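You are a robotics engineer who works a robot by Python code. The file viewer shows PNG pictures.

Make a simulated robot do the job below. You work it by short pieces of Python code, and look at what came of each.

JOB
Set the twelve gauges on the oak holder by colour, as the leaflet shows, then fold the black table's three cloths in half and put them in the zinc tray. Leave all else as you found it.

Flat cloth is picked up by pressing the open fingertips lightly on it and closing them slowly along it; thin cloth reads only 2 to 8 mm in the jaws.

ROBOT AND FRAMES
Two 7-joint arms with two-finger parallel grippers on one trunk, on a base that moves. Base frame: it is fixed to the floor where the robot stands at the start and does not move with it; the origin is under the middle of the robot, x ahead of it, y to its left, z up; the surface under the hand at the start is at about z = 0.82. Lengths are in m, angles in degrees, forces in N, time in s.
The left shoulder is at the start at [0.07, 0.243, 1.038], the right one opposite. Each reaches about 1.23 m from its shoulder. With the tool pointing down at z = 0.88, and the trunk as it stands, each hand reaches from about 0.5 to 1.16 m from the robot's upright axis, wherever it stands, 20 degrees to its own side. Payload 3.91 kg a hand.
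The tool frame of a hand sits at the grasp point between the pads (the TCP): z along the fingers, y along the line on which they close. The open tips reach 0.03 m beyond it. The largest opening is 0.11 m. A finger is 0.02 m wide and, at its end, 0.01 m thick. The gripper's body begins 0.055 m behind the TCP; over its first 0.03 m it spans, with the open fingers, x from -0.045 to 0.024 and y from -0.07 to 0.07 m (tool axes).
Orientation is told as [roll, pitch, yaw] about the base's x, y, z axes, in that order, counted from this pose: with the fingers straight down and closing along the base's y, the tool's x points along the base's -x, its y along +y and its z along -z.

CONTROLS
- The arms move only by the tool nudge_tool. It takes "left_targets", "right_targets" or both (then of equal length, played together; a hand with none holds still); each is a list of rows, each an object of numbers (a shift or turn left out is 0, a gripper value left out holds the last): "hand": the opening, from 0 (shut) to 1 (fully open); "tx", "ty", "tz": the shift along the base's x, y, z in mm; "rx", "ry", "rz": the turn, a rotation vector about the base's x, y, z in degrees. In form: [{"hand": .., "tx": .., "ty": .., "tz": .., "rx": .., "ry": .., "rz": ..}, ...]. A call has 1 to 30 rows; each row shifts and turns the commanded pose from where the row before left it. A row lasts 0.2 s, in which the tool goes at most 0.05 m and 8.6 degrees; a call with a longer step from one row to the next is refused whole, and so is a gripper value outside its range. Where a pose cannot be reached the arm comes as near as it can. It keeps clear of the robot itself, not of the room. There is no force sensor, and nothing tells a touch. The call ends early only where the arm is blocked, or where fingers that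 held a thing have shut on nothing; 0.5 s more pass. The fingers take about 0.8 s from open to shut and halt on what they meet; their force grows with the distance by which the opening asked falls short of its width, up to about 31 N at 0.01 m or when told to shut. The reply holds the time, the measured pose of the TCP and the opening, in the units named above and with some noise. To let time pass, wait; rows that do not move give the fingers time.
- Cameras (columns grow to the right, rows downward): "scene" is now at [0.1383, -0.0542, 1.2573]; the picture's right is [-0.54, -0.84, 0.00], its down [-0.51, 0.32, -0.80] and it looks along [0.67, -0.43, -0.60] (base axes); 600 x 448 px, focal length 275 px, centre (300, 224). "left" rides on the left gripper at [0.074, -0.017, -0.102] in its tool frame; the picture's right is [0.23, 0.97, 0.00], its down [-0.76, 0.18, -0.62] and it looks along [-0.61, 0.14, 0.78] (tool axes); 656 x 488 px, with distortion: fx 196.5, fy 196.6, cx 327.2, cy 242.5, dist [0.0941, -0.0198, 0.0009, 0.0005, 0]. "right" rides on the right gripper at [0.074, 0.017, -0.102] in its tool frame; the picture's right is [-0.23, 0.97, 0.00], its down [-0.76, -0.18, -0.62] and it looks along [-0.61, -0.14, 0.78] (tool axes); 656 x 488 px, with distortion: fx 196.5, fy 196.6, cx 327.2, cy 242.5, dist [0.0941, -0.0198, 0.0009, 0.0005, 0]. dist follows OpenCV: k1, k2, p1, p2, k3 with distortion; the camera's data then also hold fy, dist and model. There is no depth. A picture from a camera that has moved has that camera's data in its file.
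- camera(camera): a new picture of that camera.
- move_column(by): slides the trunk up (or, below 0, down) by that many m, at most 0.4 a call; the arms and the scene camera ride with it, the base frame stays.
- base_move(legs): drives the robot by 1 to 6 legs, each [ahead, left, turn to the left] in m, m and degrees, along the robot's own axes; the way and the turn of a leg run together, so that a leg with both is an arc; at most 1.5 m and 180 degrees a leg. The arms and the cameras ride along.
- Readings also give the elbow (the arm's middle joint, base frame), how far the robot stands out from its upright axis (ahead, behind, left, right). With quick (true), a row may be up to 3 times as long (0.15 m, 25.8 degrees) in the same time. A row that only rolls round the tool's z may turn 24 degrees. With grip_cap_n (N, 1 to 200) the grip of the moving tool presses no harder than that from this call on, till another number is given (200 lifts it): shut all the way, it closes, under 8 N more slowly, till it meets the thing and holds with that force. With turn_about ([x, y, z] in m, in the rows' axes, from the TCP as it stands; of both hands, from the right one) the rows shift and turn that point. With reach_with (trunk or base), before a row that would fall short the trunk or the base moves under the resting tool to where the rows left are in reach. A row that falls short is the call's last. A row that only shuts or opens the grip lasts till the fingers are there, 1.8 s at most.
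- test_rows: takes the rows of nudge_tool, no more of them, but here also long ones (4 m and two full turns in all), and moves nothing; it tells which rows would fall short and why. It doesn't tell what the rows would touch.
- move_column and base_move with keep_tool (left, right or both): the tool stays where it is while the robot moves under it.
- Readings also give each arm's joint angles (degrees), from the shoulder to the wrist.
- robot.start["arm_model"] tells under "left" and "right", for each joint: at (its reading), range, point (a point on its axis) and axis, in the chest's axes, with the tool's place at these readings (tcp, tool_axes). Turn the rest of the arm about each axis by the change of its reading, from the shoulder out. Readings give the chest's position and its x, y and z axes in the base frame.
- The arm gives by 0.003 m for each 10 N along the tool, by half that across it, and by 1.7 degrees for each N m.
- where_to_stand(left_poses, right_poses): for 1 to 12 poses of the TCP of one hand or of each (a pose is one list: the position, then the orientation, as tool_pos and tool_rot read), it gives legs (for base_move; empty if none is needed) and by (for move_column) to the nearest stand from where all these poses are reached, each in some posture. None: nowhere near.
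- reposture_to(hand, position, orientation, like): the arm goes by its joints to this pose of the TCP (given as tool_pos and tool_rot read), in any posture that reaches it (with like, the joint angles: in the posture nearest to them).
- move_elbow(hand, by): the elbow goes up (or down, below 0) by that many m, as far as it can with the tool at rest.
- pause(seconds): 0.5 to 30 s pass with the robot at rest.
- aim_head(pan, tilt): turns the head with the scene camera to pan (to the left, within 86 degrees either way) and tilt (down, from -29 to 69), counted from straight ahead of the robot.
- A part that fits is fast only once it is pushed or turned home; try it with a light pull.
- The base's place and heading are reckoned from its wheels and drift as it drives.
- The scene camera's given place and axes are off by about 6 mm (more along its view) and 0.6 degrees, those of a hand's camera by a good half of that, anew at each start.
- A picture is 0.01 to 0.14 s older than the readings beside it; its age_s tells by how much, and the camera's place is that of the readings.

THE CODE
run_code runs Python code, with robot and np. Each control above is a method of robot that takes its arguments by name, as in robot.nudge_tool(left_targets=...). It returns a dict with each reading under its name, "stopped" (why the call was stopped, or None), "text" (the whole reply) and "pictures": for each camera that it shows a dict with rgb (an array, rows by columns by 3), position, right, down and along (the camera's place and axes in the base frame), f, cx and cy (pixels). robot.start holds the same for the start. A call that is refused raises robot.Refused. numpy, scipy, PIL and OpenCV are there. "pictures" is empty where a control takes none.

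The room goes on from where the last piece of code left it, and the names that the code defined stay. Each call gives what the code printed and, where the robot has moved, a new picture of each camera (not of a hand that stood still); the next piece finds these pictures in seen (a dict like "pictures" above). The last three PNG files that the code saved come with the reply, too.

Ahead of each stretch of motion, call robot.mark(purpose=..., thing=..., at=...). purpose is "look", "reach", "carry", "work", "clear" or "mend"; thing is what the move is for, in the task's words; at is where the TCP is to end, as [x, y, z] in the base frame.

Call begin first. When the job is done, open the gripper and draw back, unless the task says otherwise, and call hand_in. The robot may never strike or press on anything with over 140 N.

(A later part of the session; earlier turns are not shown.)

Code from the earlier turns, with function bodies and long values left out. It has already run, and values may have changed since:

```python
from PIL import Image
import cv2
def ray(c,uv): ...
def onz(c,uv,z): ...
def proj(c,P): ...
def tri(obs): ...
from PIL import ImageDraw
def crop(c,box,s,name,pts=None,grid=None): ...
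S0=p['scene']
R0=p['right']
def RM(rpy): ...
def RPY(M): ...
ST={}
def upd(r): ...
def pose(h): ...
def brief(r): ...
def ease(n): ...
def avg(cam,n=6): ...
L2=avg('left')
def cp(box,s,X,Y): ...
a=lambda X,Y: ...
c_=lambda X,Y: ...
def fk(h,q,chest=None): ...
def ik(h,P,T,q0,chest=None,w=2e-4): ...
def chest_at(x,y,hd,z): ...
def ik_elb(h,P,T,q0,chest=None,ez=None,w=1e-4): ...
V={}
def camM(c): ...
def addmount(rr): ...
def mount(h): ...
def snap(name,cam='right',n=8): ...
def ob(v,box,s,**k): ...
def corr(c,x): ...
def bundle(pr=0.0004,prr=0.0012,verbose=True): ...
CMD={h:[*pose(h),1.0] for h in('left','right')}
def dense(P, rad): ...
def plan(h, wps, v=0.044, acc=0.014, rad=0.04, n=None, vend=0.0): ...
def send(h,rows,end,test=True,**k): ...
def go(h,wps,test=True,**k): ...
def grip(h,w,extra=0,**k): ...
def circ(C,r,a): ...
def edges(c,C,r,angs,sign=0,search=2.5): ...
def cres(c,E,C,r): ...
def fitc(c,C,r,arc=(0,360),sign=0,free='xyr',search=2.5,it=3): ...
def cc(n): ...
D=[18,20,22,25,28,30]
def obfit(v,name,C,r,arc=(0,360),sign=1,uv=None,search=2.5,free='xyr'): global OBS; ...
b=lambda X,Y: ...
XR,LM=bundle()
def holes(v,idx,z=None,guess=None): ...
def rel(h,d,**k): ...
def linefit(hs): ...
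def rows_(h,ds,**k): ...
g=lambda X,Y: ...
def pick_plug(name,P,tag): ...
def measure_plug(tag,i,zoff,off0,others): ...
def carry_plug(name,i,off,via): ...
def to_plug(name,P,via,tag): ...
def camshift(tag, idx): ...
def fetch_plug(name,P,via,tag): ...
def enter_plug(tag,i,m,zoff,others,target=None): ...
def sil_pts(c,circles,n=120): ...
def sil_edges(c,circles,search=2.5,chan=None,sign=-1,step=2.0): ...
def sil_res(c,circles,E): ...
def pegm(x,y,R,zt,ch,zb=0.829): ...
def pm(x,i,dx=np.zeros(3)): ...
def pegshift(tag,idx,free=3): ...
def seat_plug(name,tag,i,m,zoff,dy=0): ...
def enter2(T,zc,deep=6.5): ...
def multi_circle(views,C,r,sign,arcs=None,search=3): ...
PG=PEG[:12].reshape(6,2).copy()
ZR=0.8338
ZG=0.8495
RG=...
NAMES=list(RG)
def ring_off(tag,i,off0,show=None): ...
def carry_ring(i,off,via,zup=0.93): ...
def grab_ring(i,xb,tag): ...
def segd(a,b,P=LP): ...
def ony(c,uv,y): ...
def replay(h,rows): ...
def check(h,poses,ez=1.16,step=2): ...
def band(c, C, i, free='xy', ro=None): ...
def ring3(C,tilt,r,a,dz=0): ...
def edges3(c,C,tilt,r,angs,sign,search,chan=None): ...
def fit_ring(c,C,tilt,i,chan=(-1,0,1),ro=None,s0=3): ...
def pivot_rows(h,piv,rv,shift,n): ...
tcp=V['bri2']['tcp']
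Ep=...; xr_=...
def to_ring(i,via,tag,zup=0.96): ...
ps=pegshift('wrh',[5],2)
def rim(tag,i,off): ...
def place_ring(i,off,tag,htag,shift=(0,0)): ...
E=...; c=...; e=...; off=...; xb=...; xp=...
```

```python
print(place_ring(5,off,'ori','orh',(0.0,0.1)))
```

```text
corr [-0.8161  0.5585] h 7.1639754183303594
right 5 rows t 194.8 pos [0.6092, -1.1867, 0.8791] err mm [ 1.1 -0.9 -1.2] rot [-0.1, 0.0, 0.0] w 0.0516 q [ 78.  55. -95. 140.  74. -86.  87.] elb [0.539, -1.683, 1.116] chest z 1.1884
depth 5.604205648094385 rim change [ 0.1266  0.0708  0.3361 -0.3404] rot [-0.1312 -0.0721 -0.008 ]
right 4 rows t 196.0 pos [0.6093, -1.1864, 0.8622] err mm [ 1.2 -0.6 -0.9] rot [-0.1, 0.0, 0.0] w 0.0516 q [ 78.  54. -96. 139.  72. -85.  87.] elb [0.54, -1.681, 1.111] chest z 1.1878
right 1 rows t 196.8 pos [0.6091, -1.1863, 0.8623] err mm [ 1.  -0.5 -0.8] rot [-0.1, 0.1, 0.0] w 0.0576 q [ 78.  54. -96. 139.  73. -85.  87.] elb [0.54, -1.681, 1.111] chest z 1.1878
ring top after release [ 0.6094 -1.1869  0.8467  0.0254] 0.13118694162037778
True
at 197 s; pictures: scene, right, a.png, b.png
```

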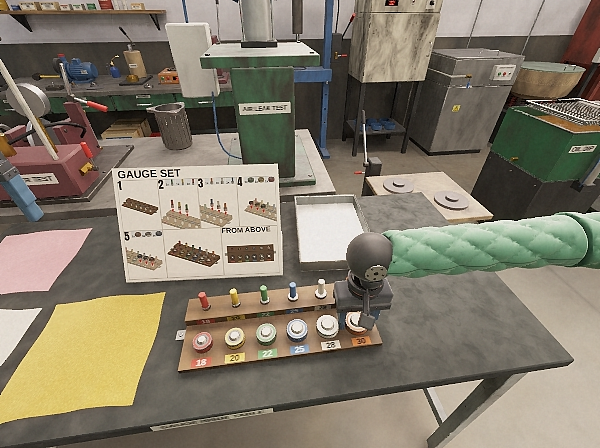

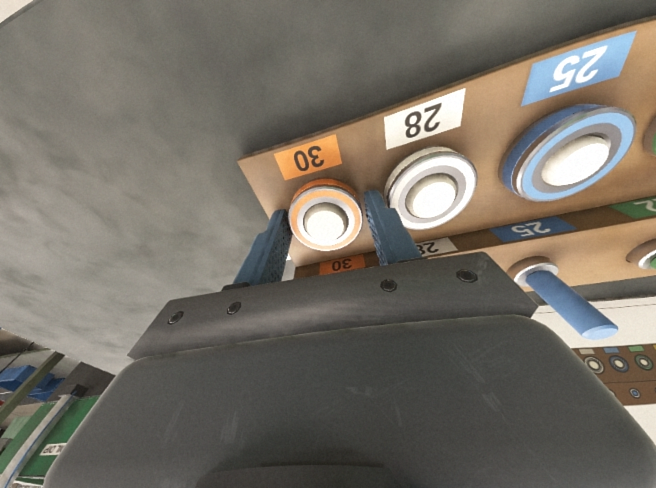

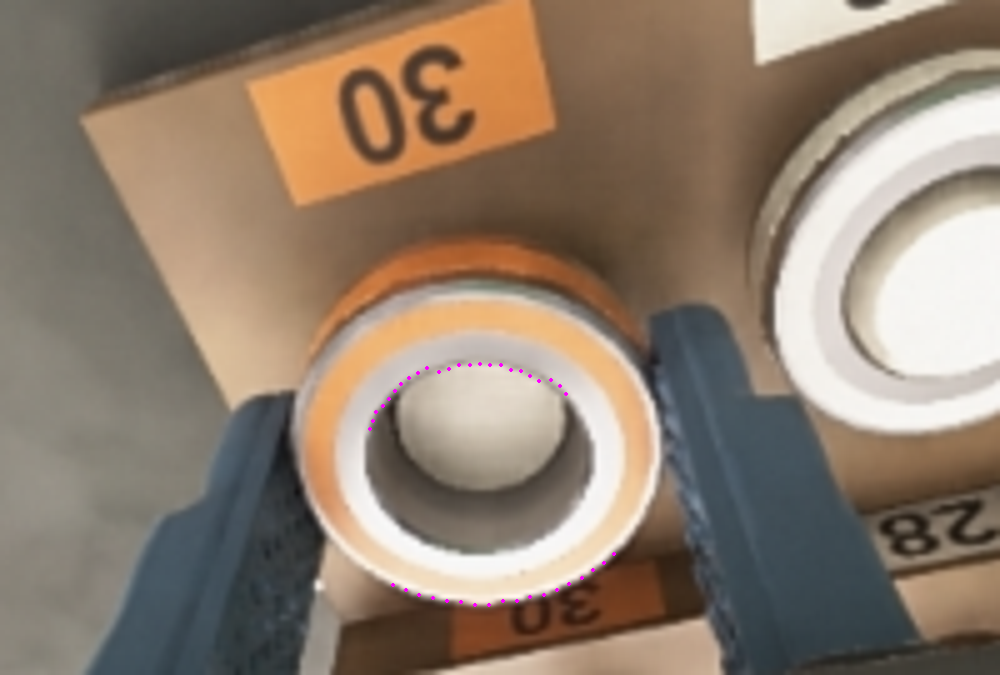

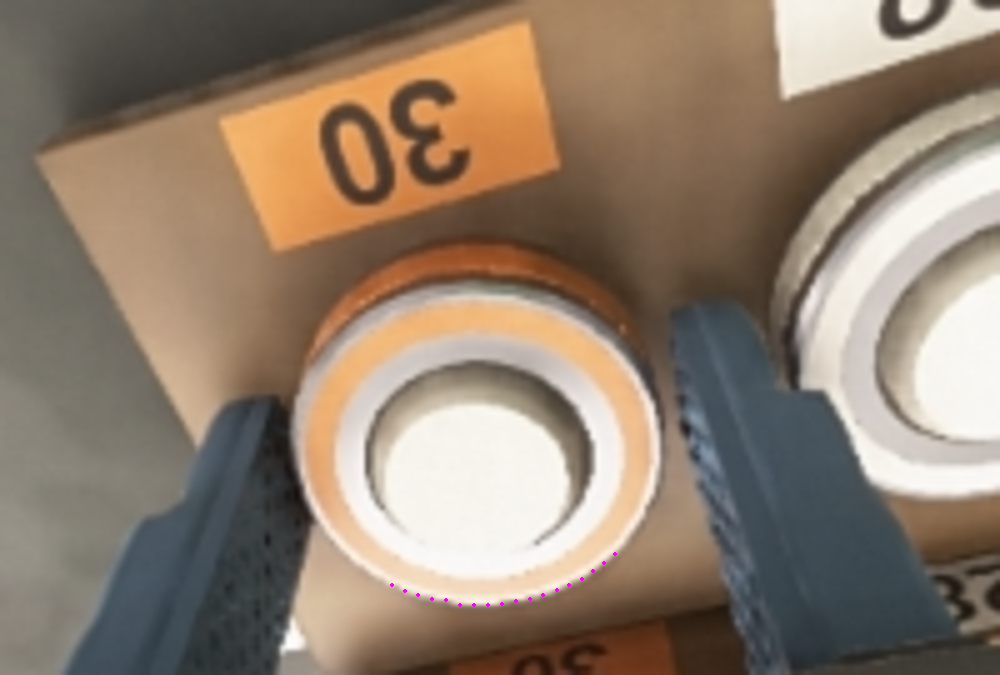

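```python
def topdown(c,xr,yr,z,res=0.001):
    xs=np.arange(xr[1],xr[0],-res);ys=np.arange(yr[1],yr[0],-res);X,Y=np.meshgrid(xs,ys,indexing='ij')
    P=np.stack([X,Y,0*X+z],-1).reshape(-1,3);uv=proj(c,P).reshape(*X.shape,2).astype(np.float32)
    d=(P-c['position']);ok=((d@c['along'])/np.linalg.norm(d,axis=1)>0.45).reshape(X.shape);uv[~ok]=-10
    return cv2.remap(c['rgb'],uv[...,0],uv[...,1],cv2.INTER_CUBIC)
def tdsave(c,xr,yr,z,name,res=0.001,pts=None,g=0.05):
    im=Image.fromarray(topdown(c,xr,yr,z,res));d=ImageDraw.Draw(im)
    for x in np.arange(np.ceil(xr[0]/g)*g,xr[1],g): Y=(xr[1]-x)/res;d.line([0,Y,10,Y],fill='cyan');d.text((12,Y-5),'%.2f'%x,fill='cyan')
    for y in np.arange(np.ceil(yr[0]/g)*g,yr[1],g): X=(yr[1]-y)/res;d.line([X,0,X,10],fill='cyan');d.text((X-12,12),'%.2f'%y,fill='cyan')
    if pts is not None:
        for p_ in pts: X=(yr[1]-p_[1])/res;Y=(xr[1]-p_[0])/res;d.ellipse([X-2,Y-2,X+2,Y+2],fill='magenta')
    im.save(name)
tdsave(S0,(0.38,1.18),(-0.9,0.1),0.821,'a.png')
tdsave(L2,(0.38,1.18),(-0.9,0.1),0.821,'b.png')
tdsave(corr(dict(R0,T=RM([0,0,-0.1])),XR),(0.38,1.18),(-0.9,0.1),0.818,'c.png')
```

```text
at 197 s; pictures: a.png, b.png, c.png
```

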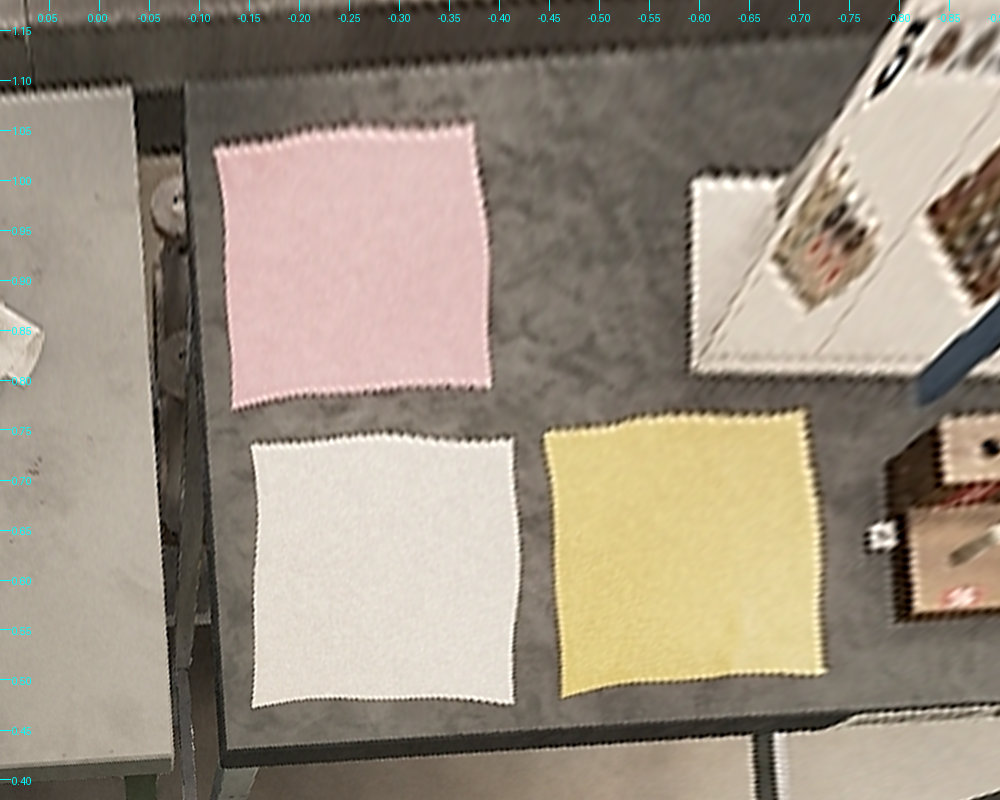

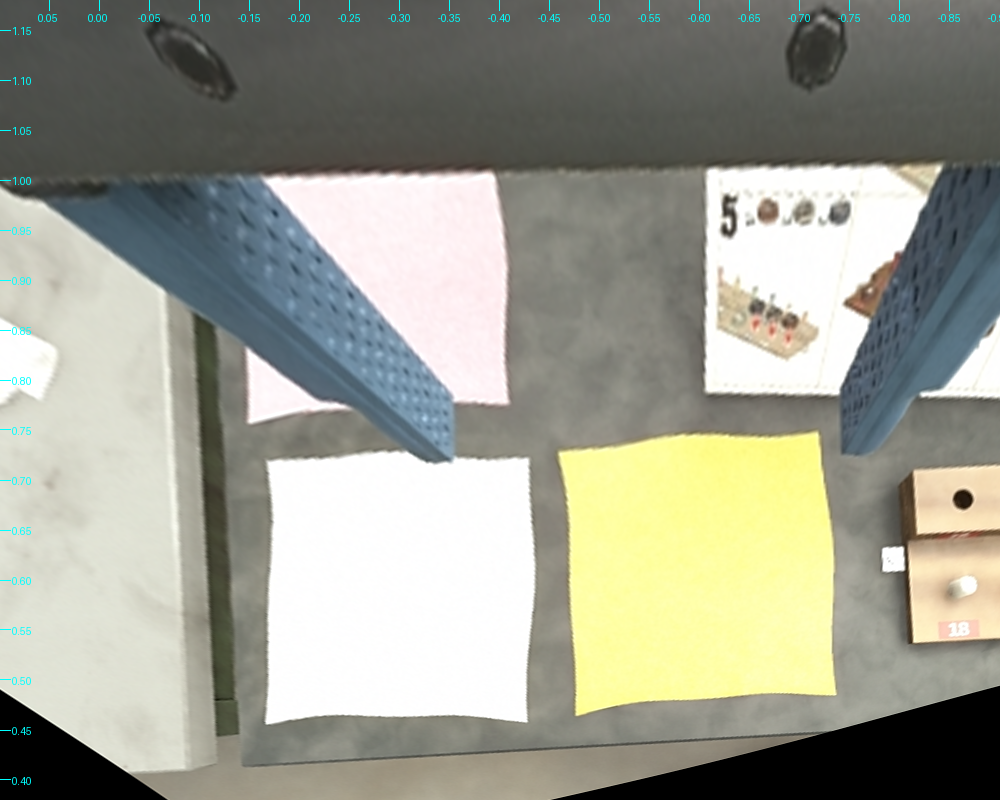

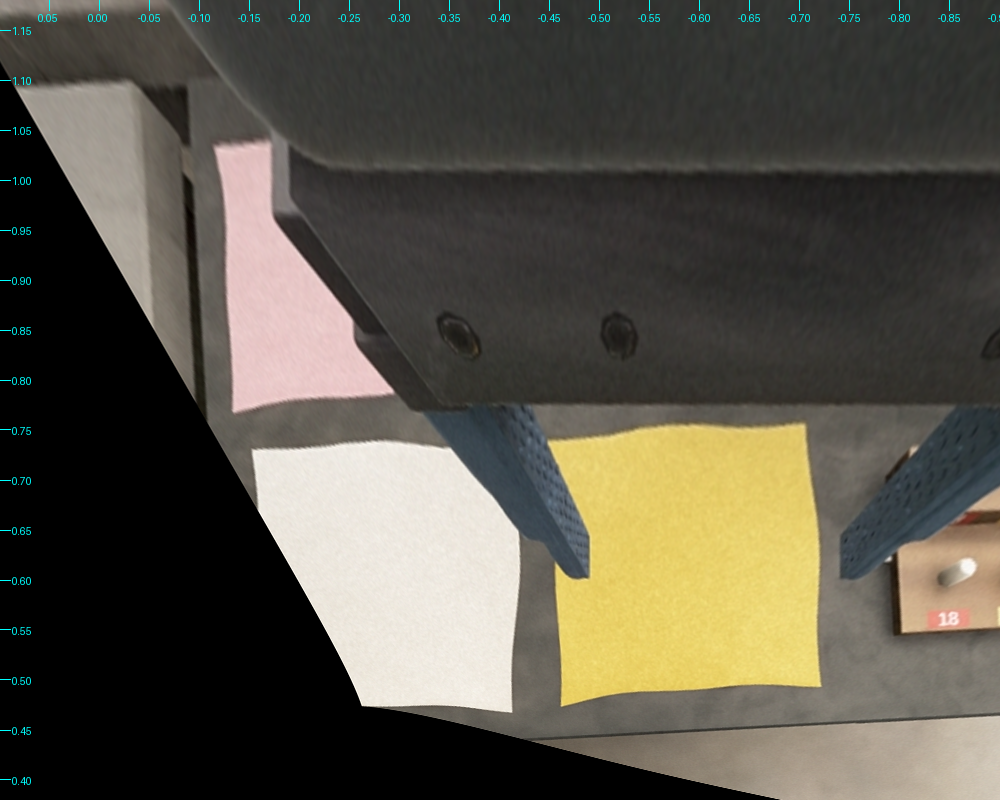

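```python
Q=CMD['right'][0]
robot.mark(purpose="clear",thing="orange ring gauge",at=[0.72,-1.2,1.03])
go('right',[((Q[0],Q[1],0.97),),((0.72,-1.2,1.03),[0,0,0],0.06)],rad=0.05)
snap('s_holder','scene');crop(V['s_holder'],(165,265,395,385),6,'a.png')
robot.mark(purpose="reach",thing="yellow cloth",at=[0.727,-0.593,0.85])
r=upd(robot.base_move(legs=[[-0.042,0.46,0]]));brief(r)
for h in('left','right'): CMD[h]=[*pose(h),CMD[h][2]]
snap('sy','scene');snap('ly0','left');snap('ry0','right')
tdsave(V['sy'],(0.38,1.18),(-0.9,0.1),0.821,'b.png')
tdsave(V['ly0'],(0.38,1.18),(-0.9,0.1),0.819,'c.png')
```

```text
right 9 rows t 199.0 pos [0.7212, -1.2002, 1.0285] err mm [ 1.2 -0.2 -1.5] rot [-0.1, 0.1, 0.0] w 0.0605 q [ 90.  54. -86. 129.  93. -93.  76.] elb [0.555, -1.676, 1.194] chest z 1.1874
t 202.3 stopped None
  left [0.599, -0.1311, 1.1741] [0.0, 0.1, 0.9] w 0.1099 q [105.7, 81.4, -83.3, 128.5, 105.8, -105.5, 49.4] elb [0.247, 0.204, 1.224]
  right [0.6719, -0.7481, 1.0278] [0.0, 0.1, -0.1] w 0.0605 q [90.5, 53.9, -86.1, 128.6, 92.6, -93.0, 75.8] elb [0.504, -1.222, 1.194]
  base [0.0736, -0.5704, 1.0] chest [0.0847, -0.5703, 1.1874]
at 202 s; pictures: scene, right, left, a.png, b.png, c.png
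```

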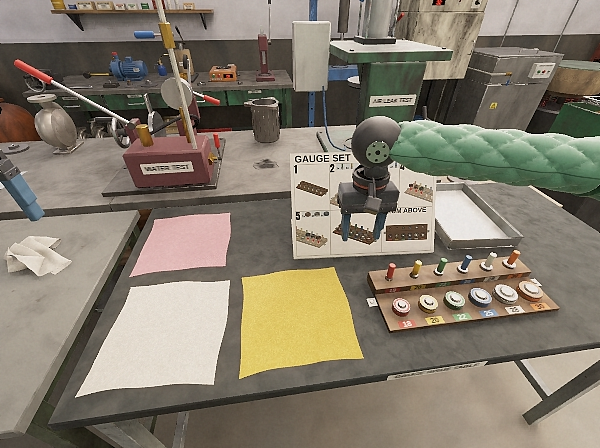

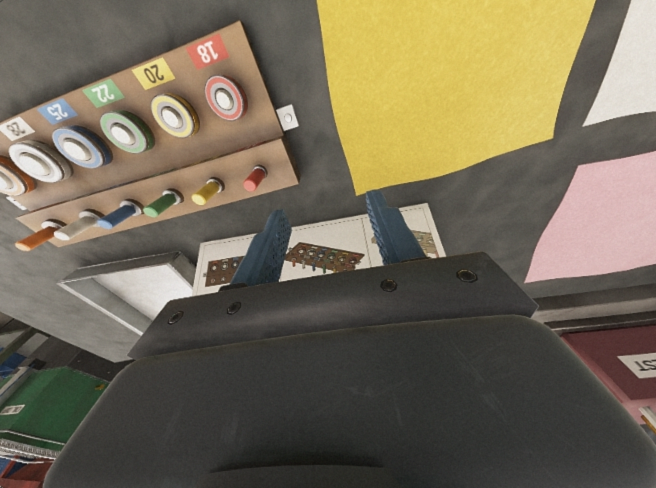

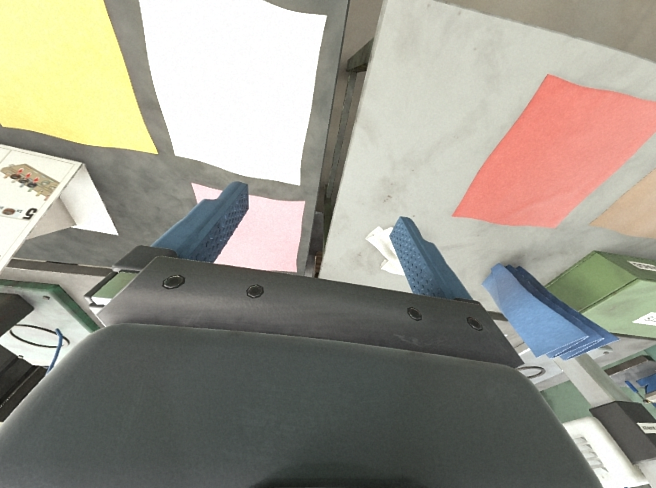

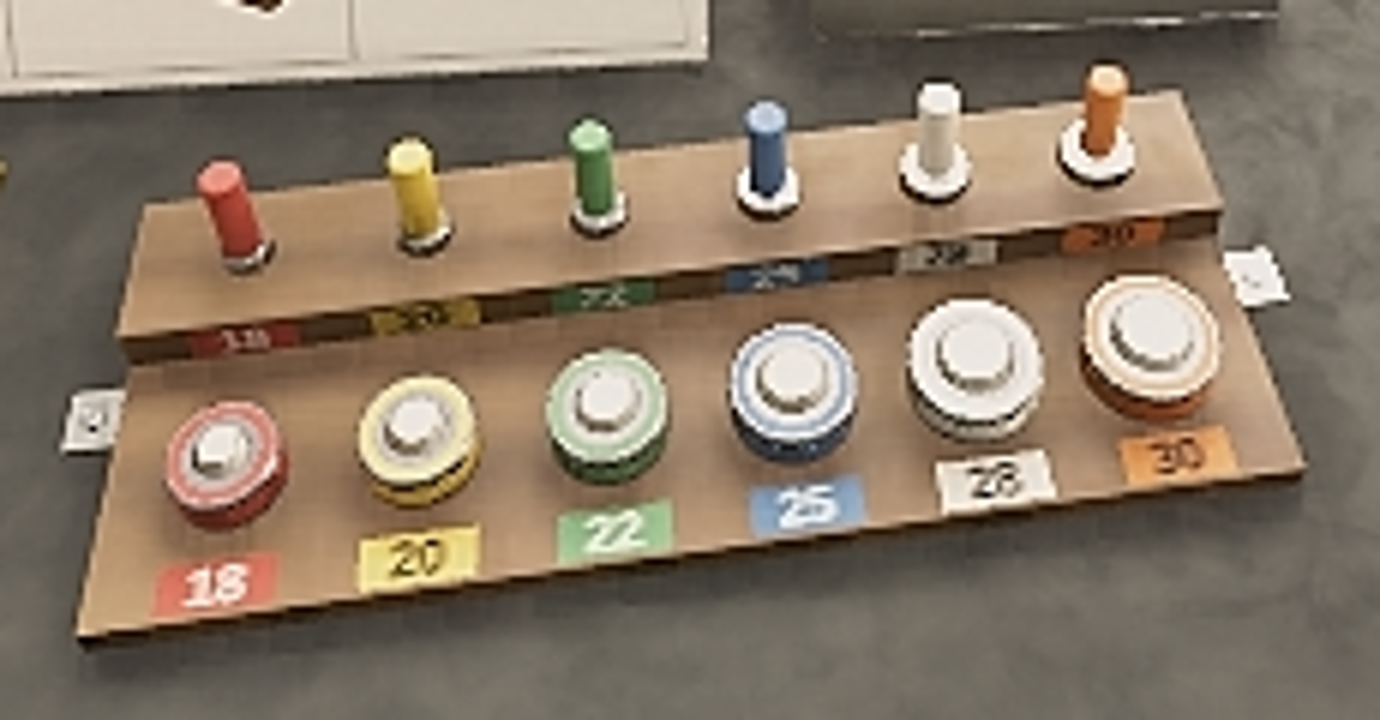

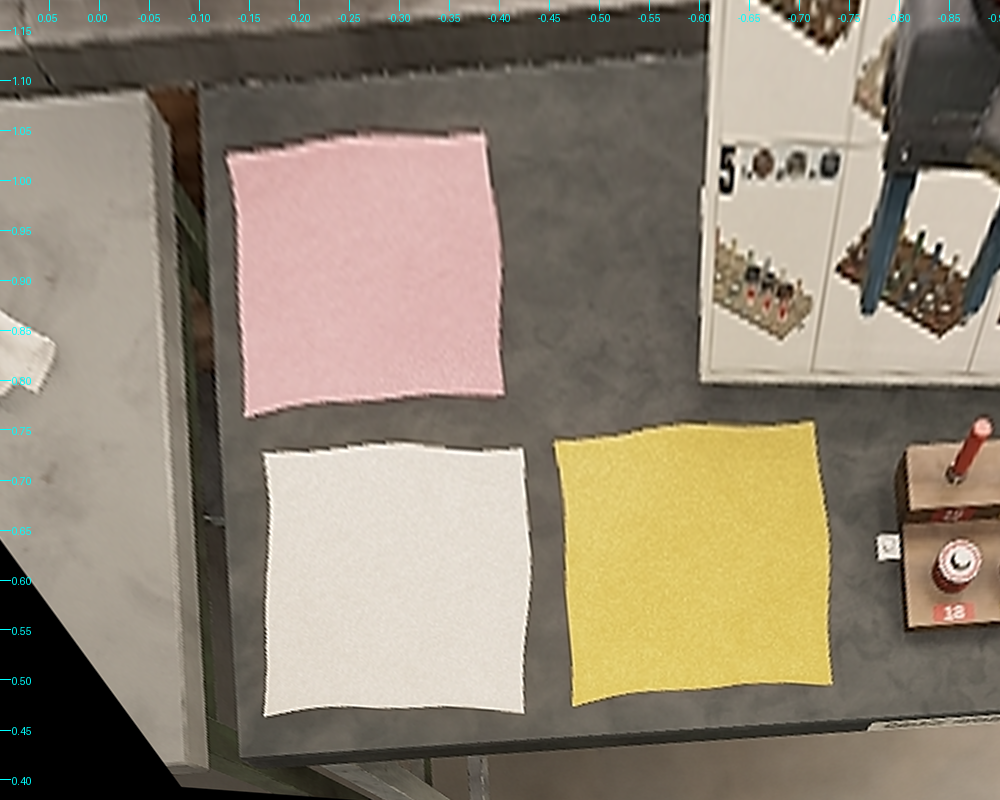

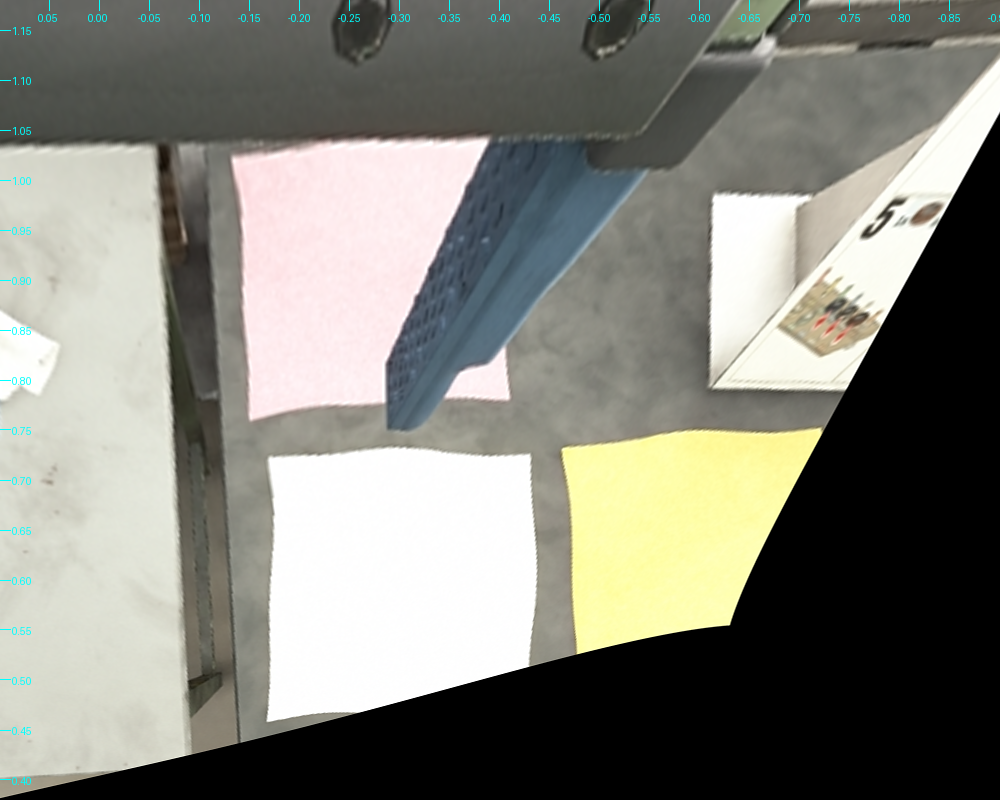

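```python
def send2(rl,el,rr,er,test=True,**k):
    assert len(rl)==len(rr)
    if test:
        tx=robot.test_rows(left_targets=rl[:30],right_targets=rr[:30])['text']
        if 'every row is in reach' not in tx: raise RuntimeError(tx)
    for i in range(0,len(rl),30):
        r=upd(robot.nudge_tool(left_targets=rl[i:i+30],right_targets=rr[i:i+30],**k));addmount(r)
        if r['stopped']:
            print('STOPPED',r['text']);CMD['left']=[*pose('left'),el[2]];CMD['right']=[*pose('right'),er[2]];raise RuntimeError('stopped')
    CMD['left']=el;CMD['right']=er
    for h in('left','right'): print(h,len(rl),'rows t',r['time_s'],'pos',ST[h+'_tool_pos'],'err mm',np.round((np.array(ST[h+'_tool_pos'])-CMD[h][0])*1e3,1),'rot',ST[h+'_tool_rot'],'w',ST[h+'_width'],'q',np.round(ST[h+'_joint angles']),'elb',ST[h+'_elbow'])
    return r
def plan2(wl,wr,kl={},kr={},**k):
    n=max(len(plan('left',wl,**{**k,**kl})[0]),len(plan('right',wr,**{**k,**kr})[0]))
    return (*plan('left',wl,n=n,**{**k,**kl}),*plan('right',wr,n=n,**{**k,**kr}))
def go2(wl,wr,test=True,**k): return send2(*plan2(wl,wr,**k),test=test)
robot.mark(purpose="reach",thing="yellow cloth",at=[0.504,-0.606,0.848])
go2([((0.575,-0.38,1.05),[0,0,2],0.08),((0.504,-0.606,0.97),[0,0,3.4],0.06),((0.504,-0.606,0.92),)],[((0.727,-0.60,0.98),[0,0,3.4],0.06),((0.727,-0.592,0.92),)],kl=dict(rad=[0.12,0.04]),kr=dict(rad=0.04))
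snap('ly1','left');snap('ry1','right')
tdsave(V['ly1'],(0.40,0.82),(-0.8,-0.4),0.819,'a.png',0.0005)
tdsave(cc('ry1'),(0.50,0.92),(-0.8,-0.4),0.819,'b.png',0.0005)
```

```text
left 16 rows t 206.6 pos [0.5035, -0.6054, 0.9198] err mm [-0.5  0.6 -0.2] rot [0.1, -0.2, 3.6] w 0.061 q [ 88.  24. -99. 137.  81. -85. 116.] elb [0.647, -0.132, 1.164]
right 16 rows t 206.6 pos [0.7259, -0.5897, 0.9202] err mm [-1.1  2.3  0.2] rot [0.2, 0.0, 3.2] w 0.0605 q [ 84.  34. -92. 116.  83. -88.  80.] elb [0.618, -1.08, 1.14]
at 207 s; pictures: scene, right, left, a.png, b.png
```

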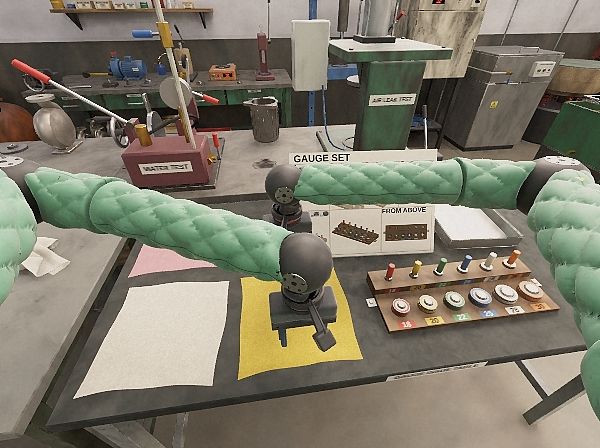

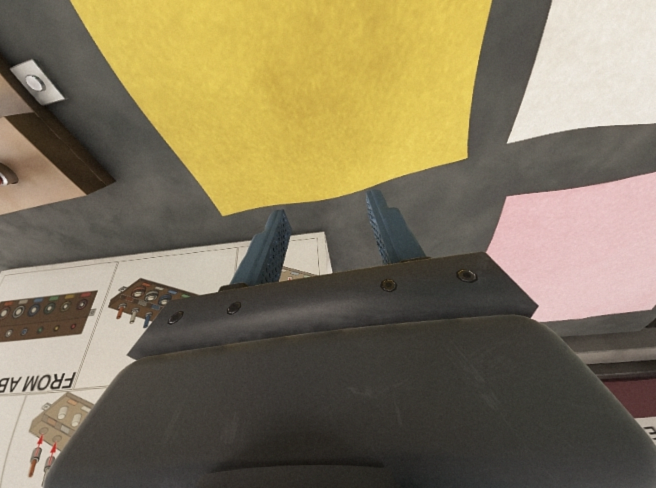

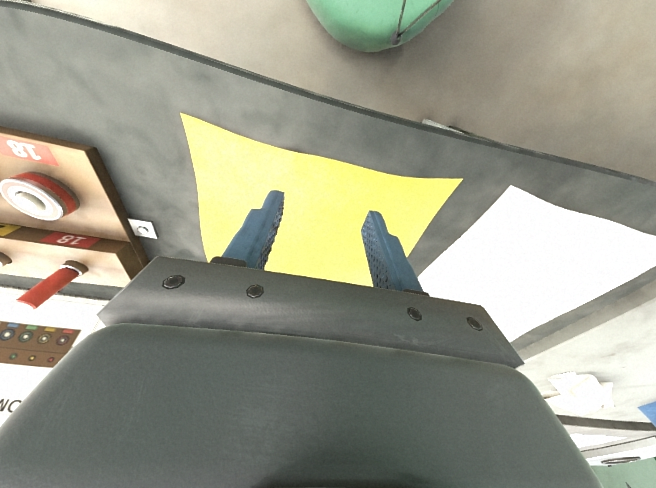

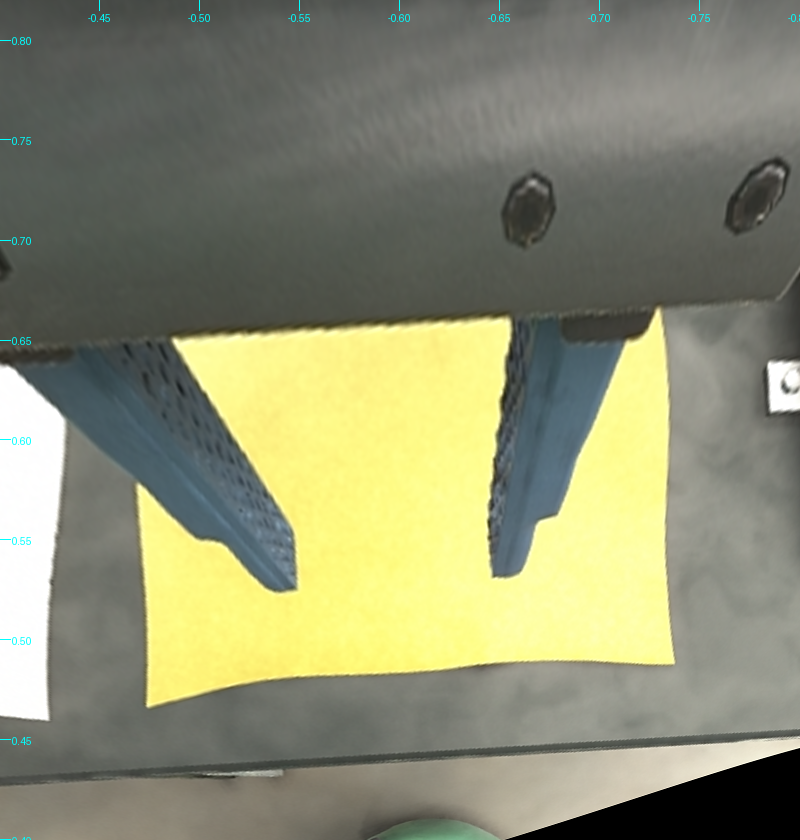

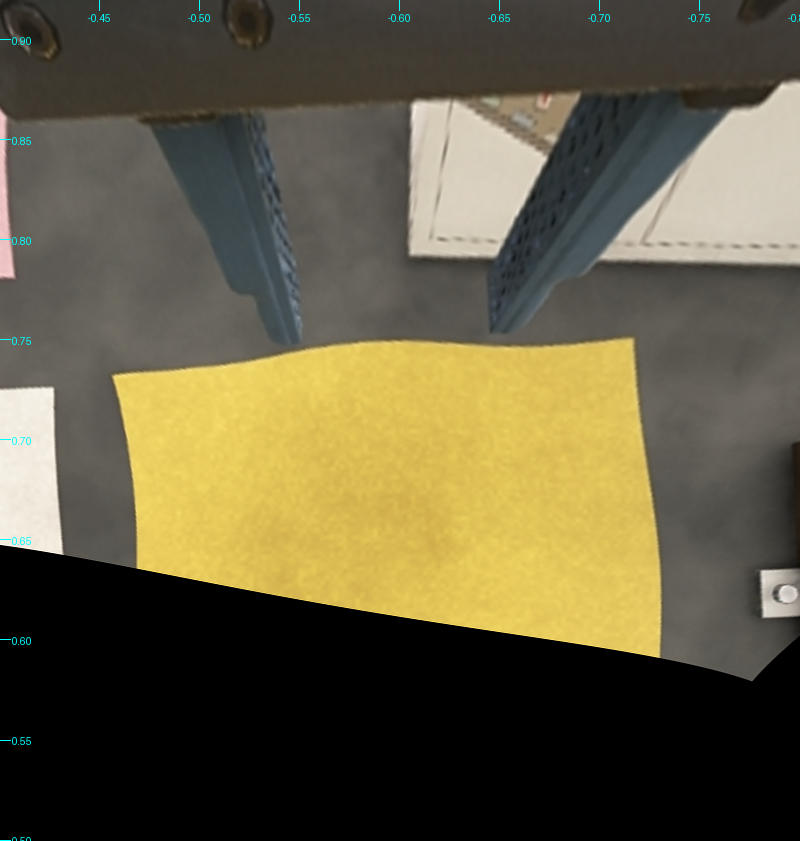

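```python
robot.mark(purpose="reach",thing="yellow cloth",at=[0.505,-0.6035,0.847])
go2([((0.505,-0.6035,0.847),)],[((0.7285,-0.5905,0.847),)],v=0.02,acc=0.005)
snap('ly2','left');snap('ry2','right')
crop(V['ly2'],(230,140,430,270),5,'a.png');crop(V['ry2'],(230,140,430,270),5,'b.png')
```

```text
left 8 rows t 208.8 pos [0.5041, -0.603, 0.8518] err mm [-0.9  0.5  4.8] rot [-0.1, -0.1, 3.5] w 0.0588 q [  83.   24. -104.  135.   73.  -83.  115.] elb [0.642, -0.13, 1.12]
right 8 rows t 208.8 pos [0.7271, -0.5878, 0.8514] err mm [-1.4  2.7  4.4] rot [0.0, -0.2, 3.2] w 0.0605 q [ 80.  34. -94. 114.  78. -84.  79.] elb [0.616, -1.075, 1.104]
at 209 s; pictures: scene, right, left, a.png, b.png
```

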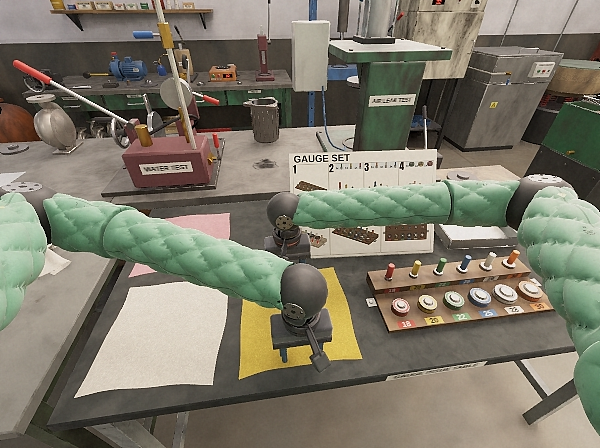

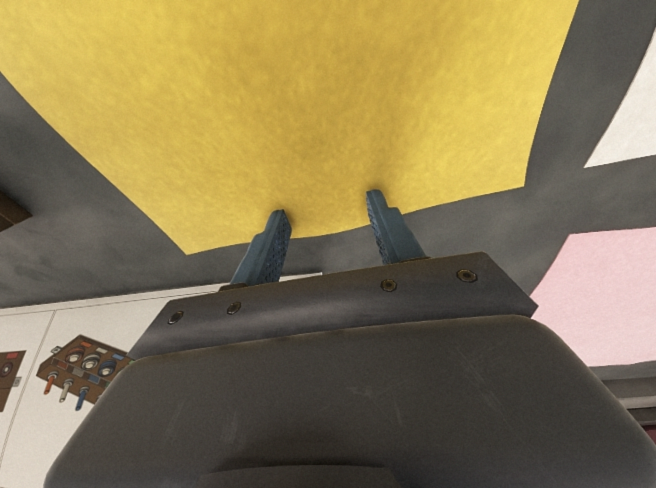

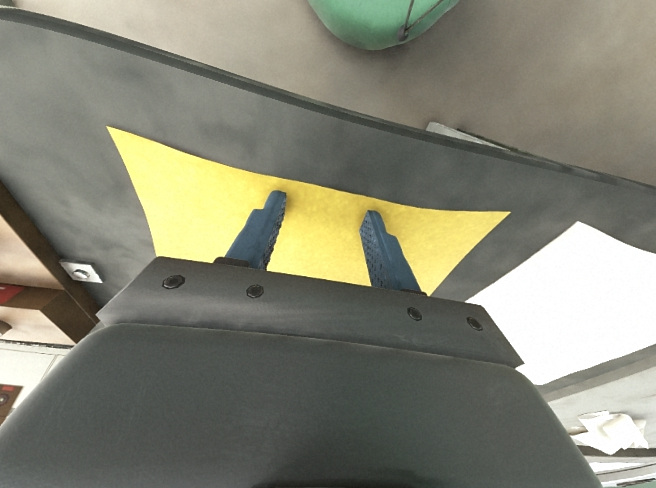

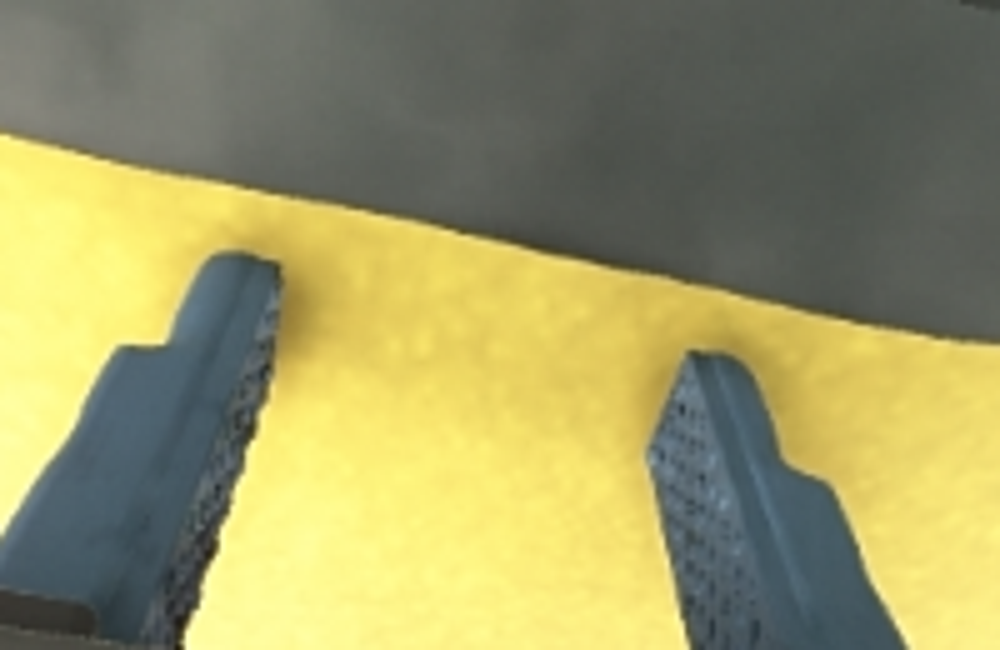

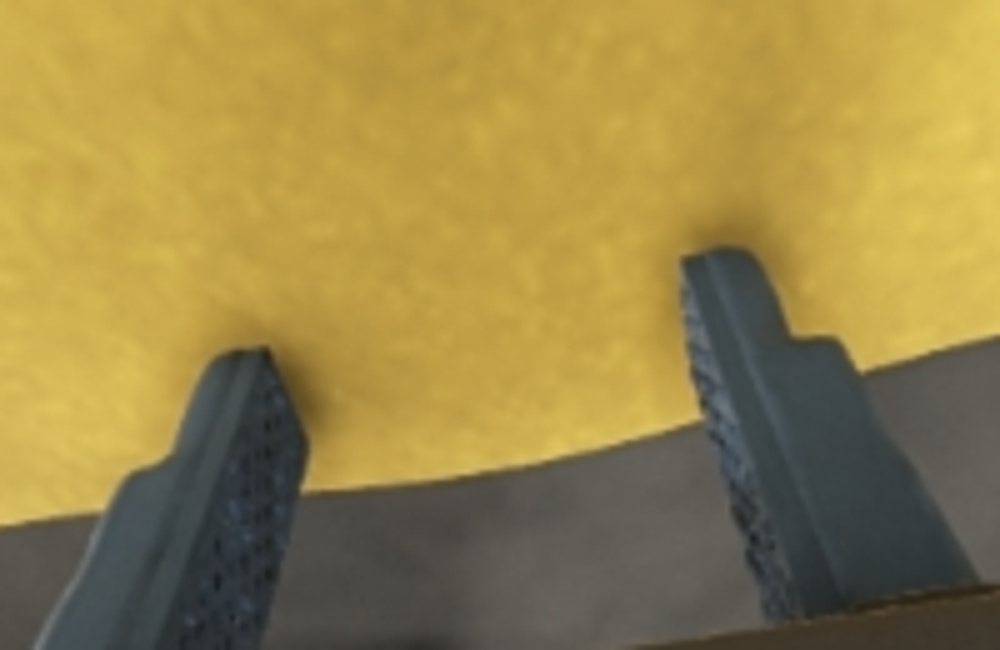

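```python
def pinch(dz0=0.0,w0=60):
    ws=list(np.linspace(w0,14,9)[1:])+[0,0]
    rows=([dict(tz=dz0)] if dz0 else [])+[dict(hand=float(w/110)) for w in ws]
    el=[CMD['left'][0]+[0,0,dz0/1e3],CMD['left'][1],0.0];er=[CMD['right'][0]+[0,0,dz0/1e3],CMD['right'][1],0.0]
    return send2([dict(r_) for r_ in rows],el,[dict(r_) for r_ in rows],er,False)
robot.mark(purpose="work",thing="yellow cloth",at=[0.505,-0.6035,0.8495])
pinch(2.3)
snap('ly3','left');snap('ry3','right')
crop(V['ly3'],(230,140,430,270),5,'a.png');crop(V['ry3'],(230,140,430,270),5,'b.png')
```

```text
left 11 rows t 213.2 pos [0.5047, -0.6029, 0.8519] err mm [-0.3  0.6  2.6] rot [-0.1, 0.2, 3.3] w 0.0022 q [  83.   25. -104.  135.   73.  -83.  115.] elb [0.642, -0.128, 1.119]
right 11 rows t 213.2 pos [0.7277, -0.5883, 0.8515] err mm [-0.8  2.2  2.2] rot [0.2, -0.1, 3.5] w 0.0022 q [ 80.  34. -94. 114.  78. -84.  79.] elb [0.616, -1.075, 1.103]
at 213 s; pictures: scene, right, left, a.png, b.png
```

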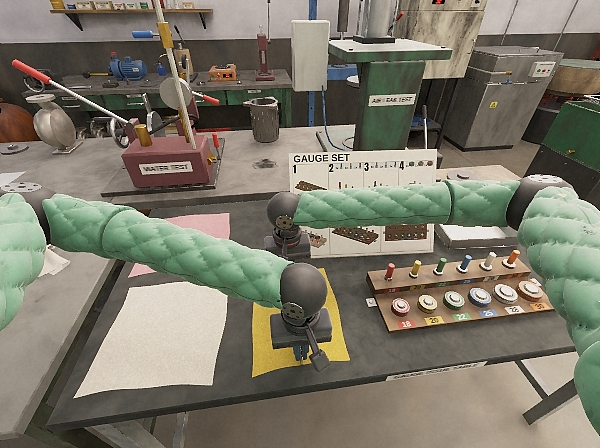

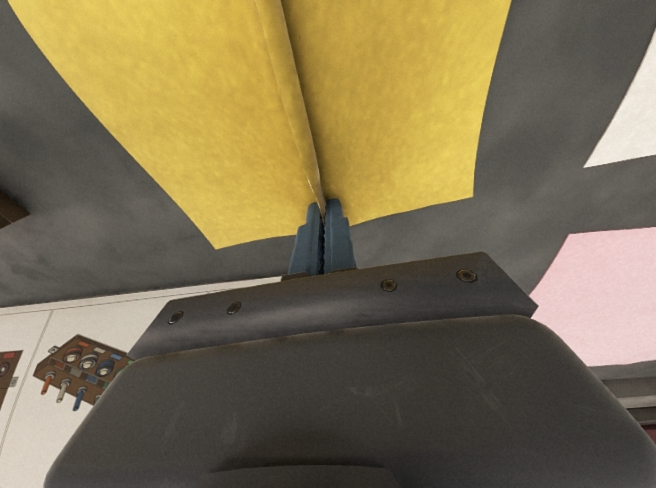

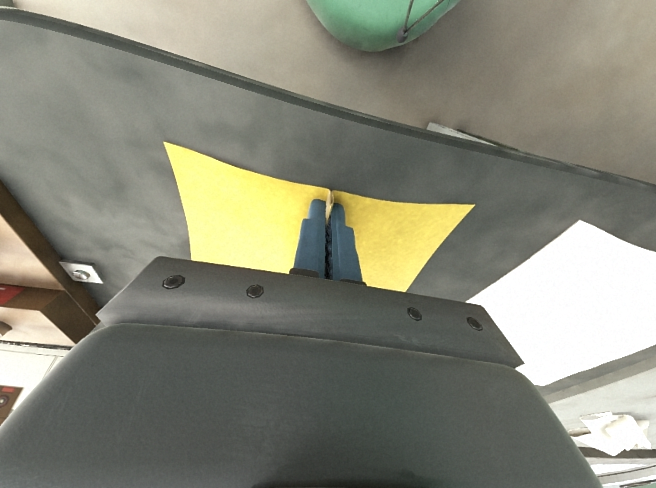

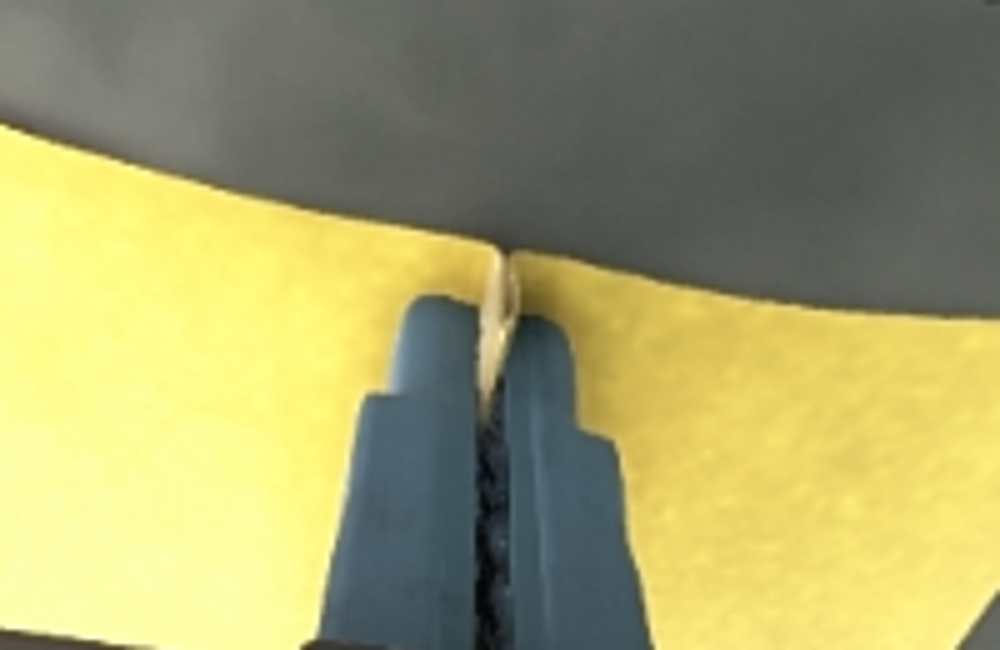

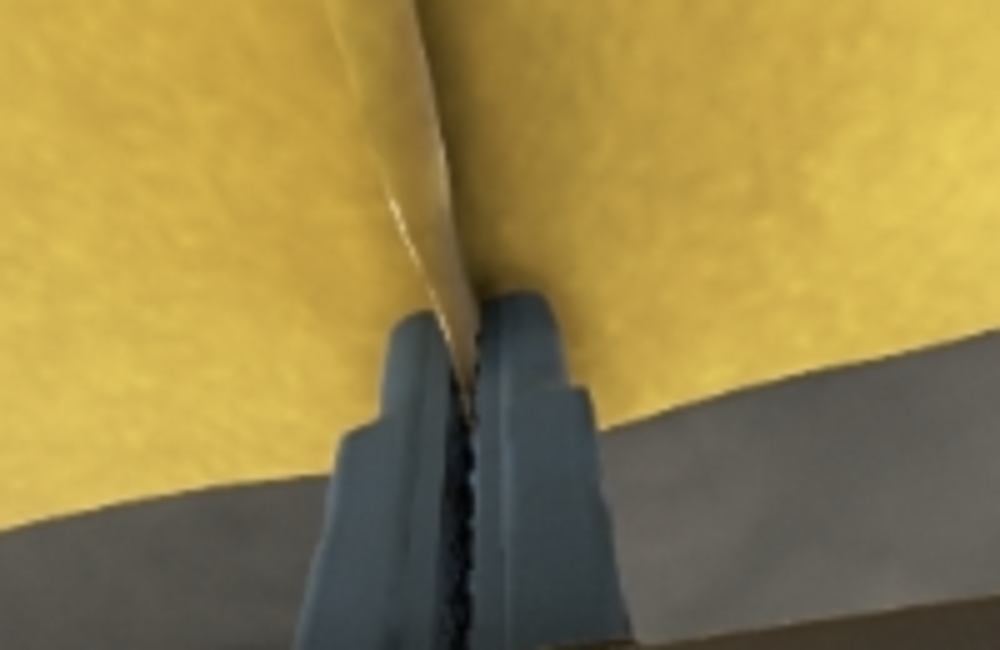

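```python
robot.mark(purpose="work",thing="yellow cloth",at=[0.506,-0.596,1.075])
go2([((0.5055,-0.6035,0.96),),((0.506,-0.596,1.075),[0,0,-0.5])],[((0.728,-0.5905,0.96),),((0.728,-0.5985,1.075),[0,0,-0.5])],v=0.025,acc=0.007,rad=0.04)
snap('sy4','scene');snap('ly4','left');snap('ry4','right')
crop(V['sy4'],(200,160,400,380),5,'a.png')
```

```text
left 13 rows t 216.3 pos [0.506, -0.5949, 1.0752] err mm [0.  1.1 0.2] rot [0.0, 0.1, -0.3] w 0.0022 q [ 98.  26. -86. 137. 100. -90. 110.] elb [0.635, -0.114, 1.263]
right 13 rows t 216.3 pos [0.727, -0.5966, 1.0749] err mm [-1.   1.9 -0.1] rot [0.2, -0.2, -0.5] w 0.0022 q [ 94.  35. -84. 117.  95. -95.  83.] elb [0.617, -1.085, 1.22]
at 217 s; pictures: scene, right, left, a.png
```

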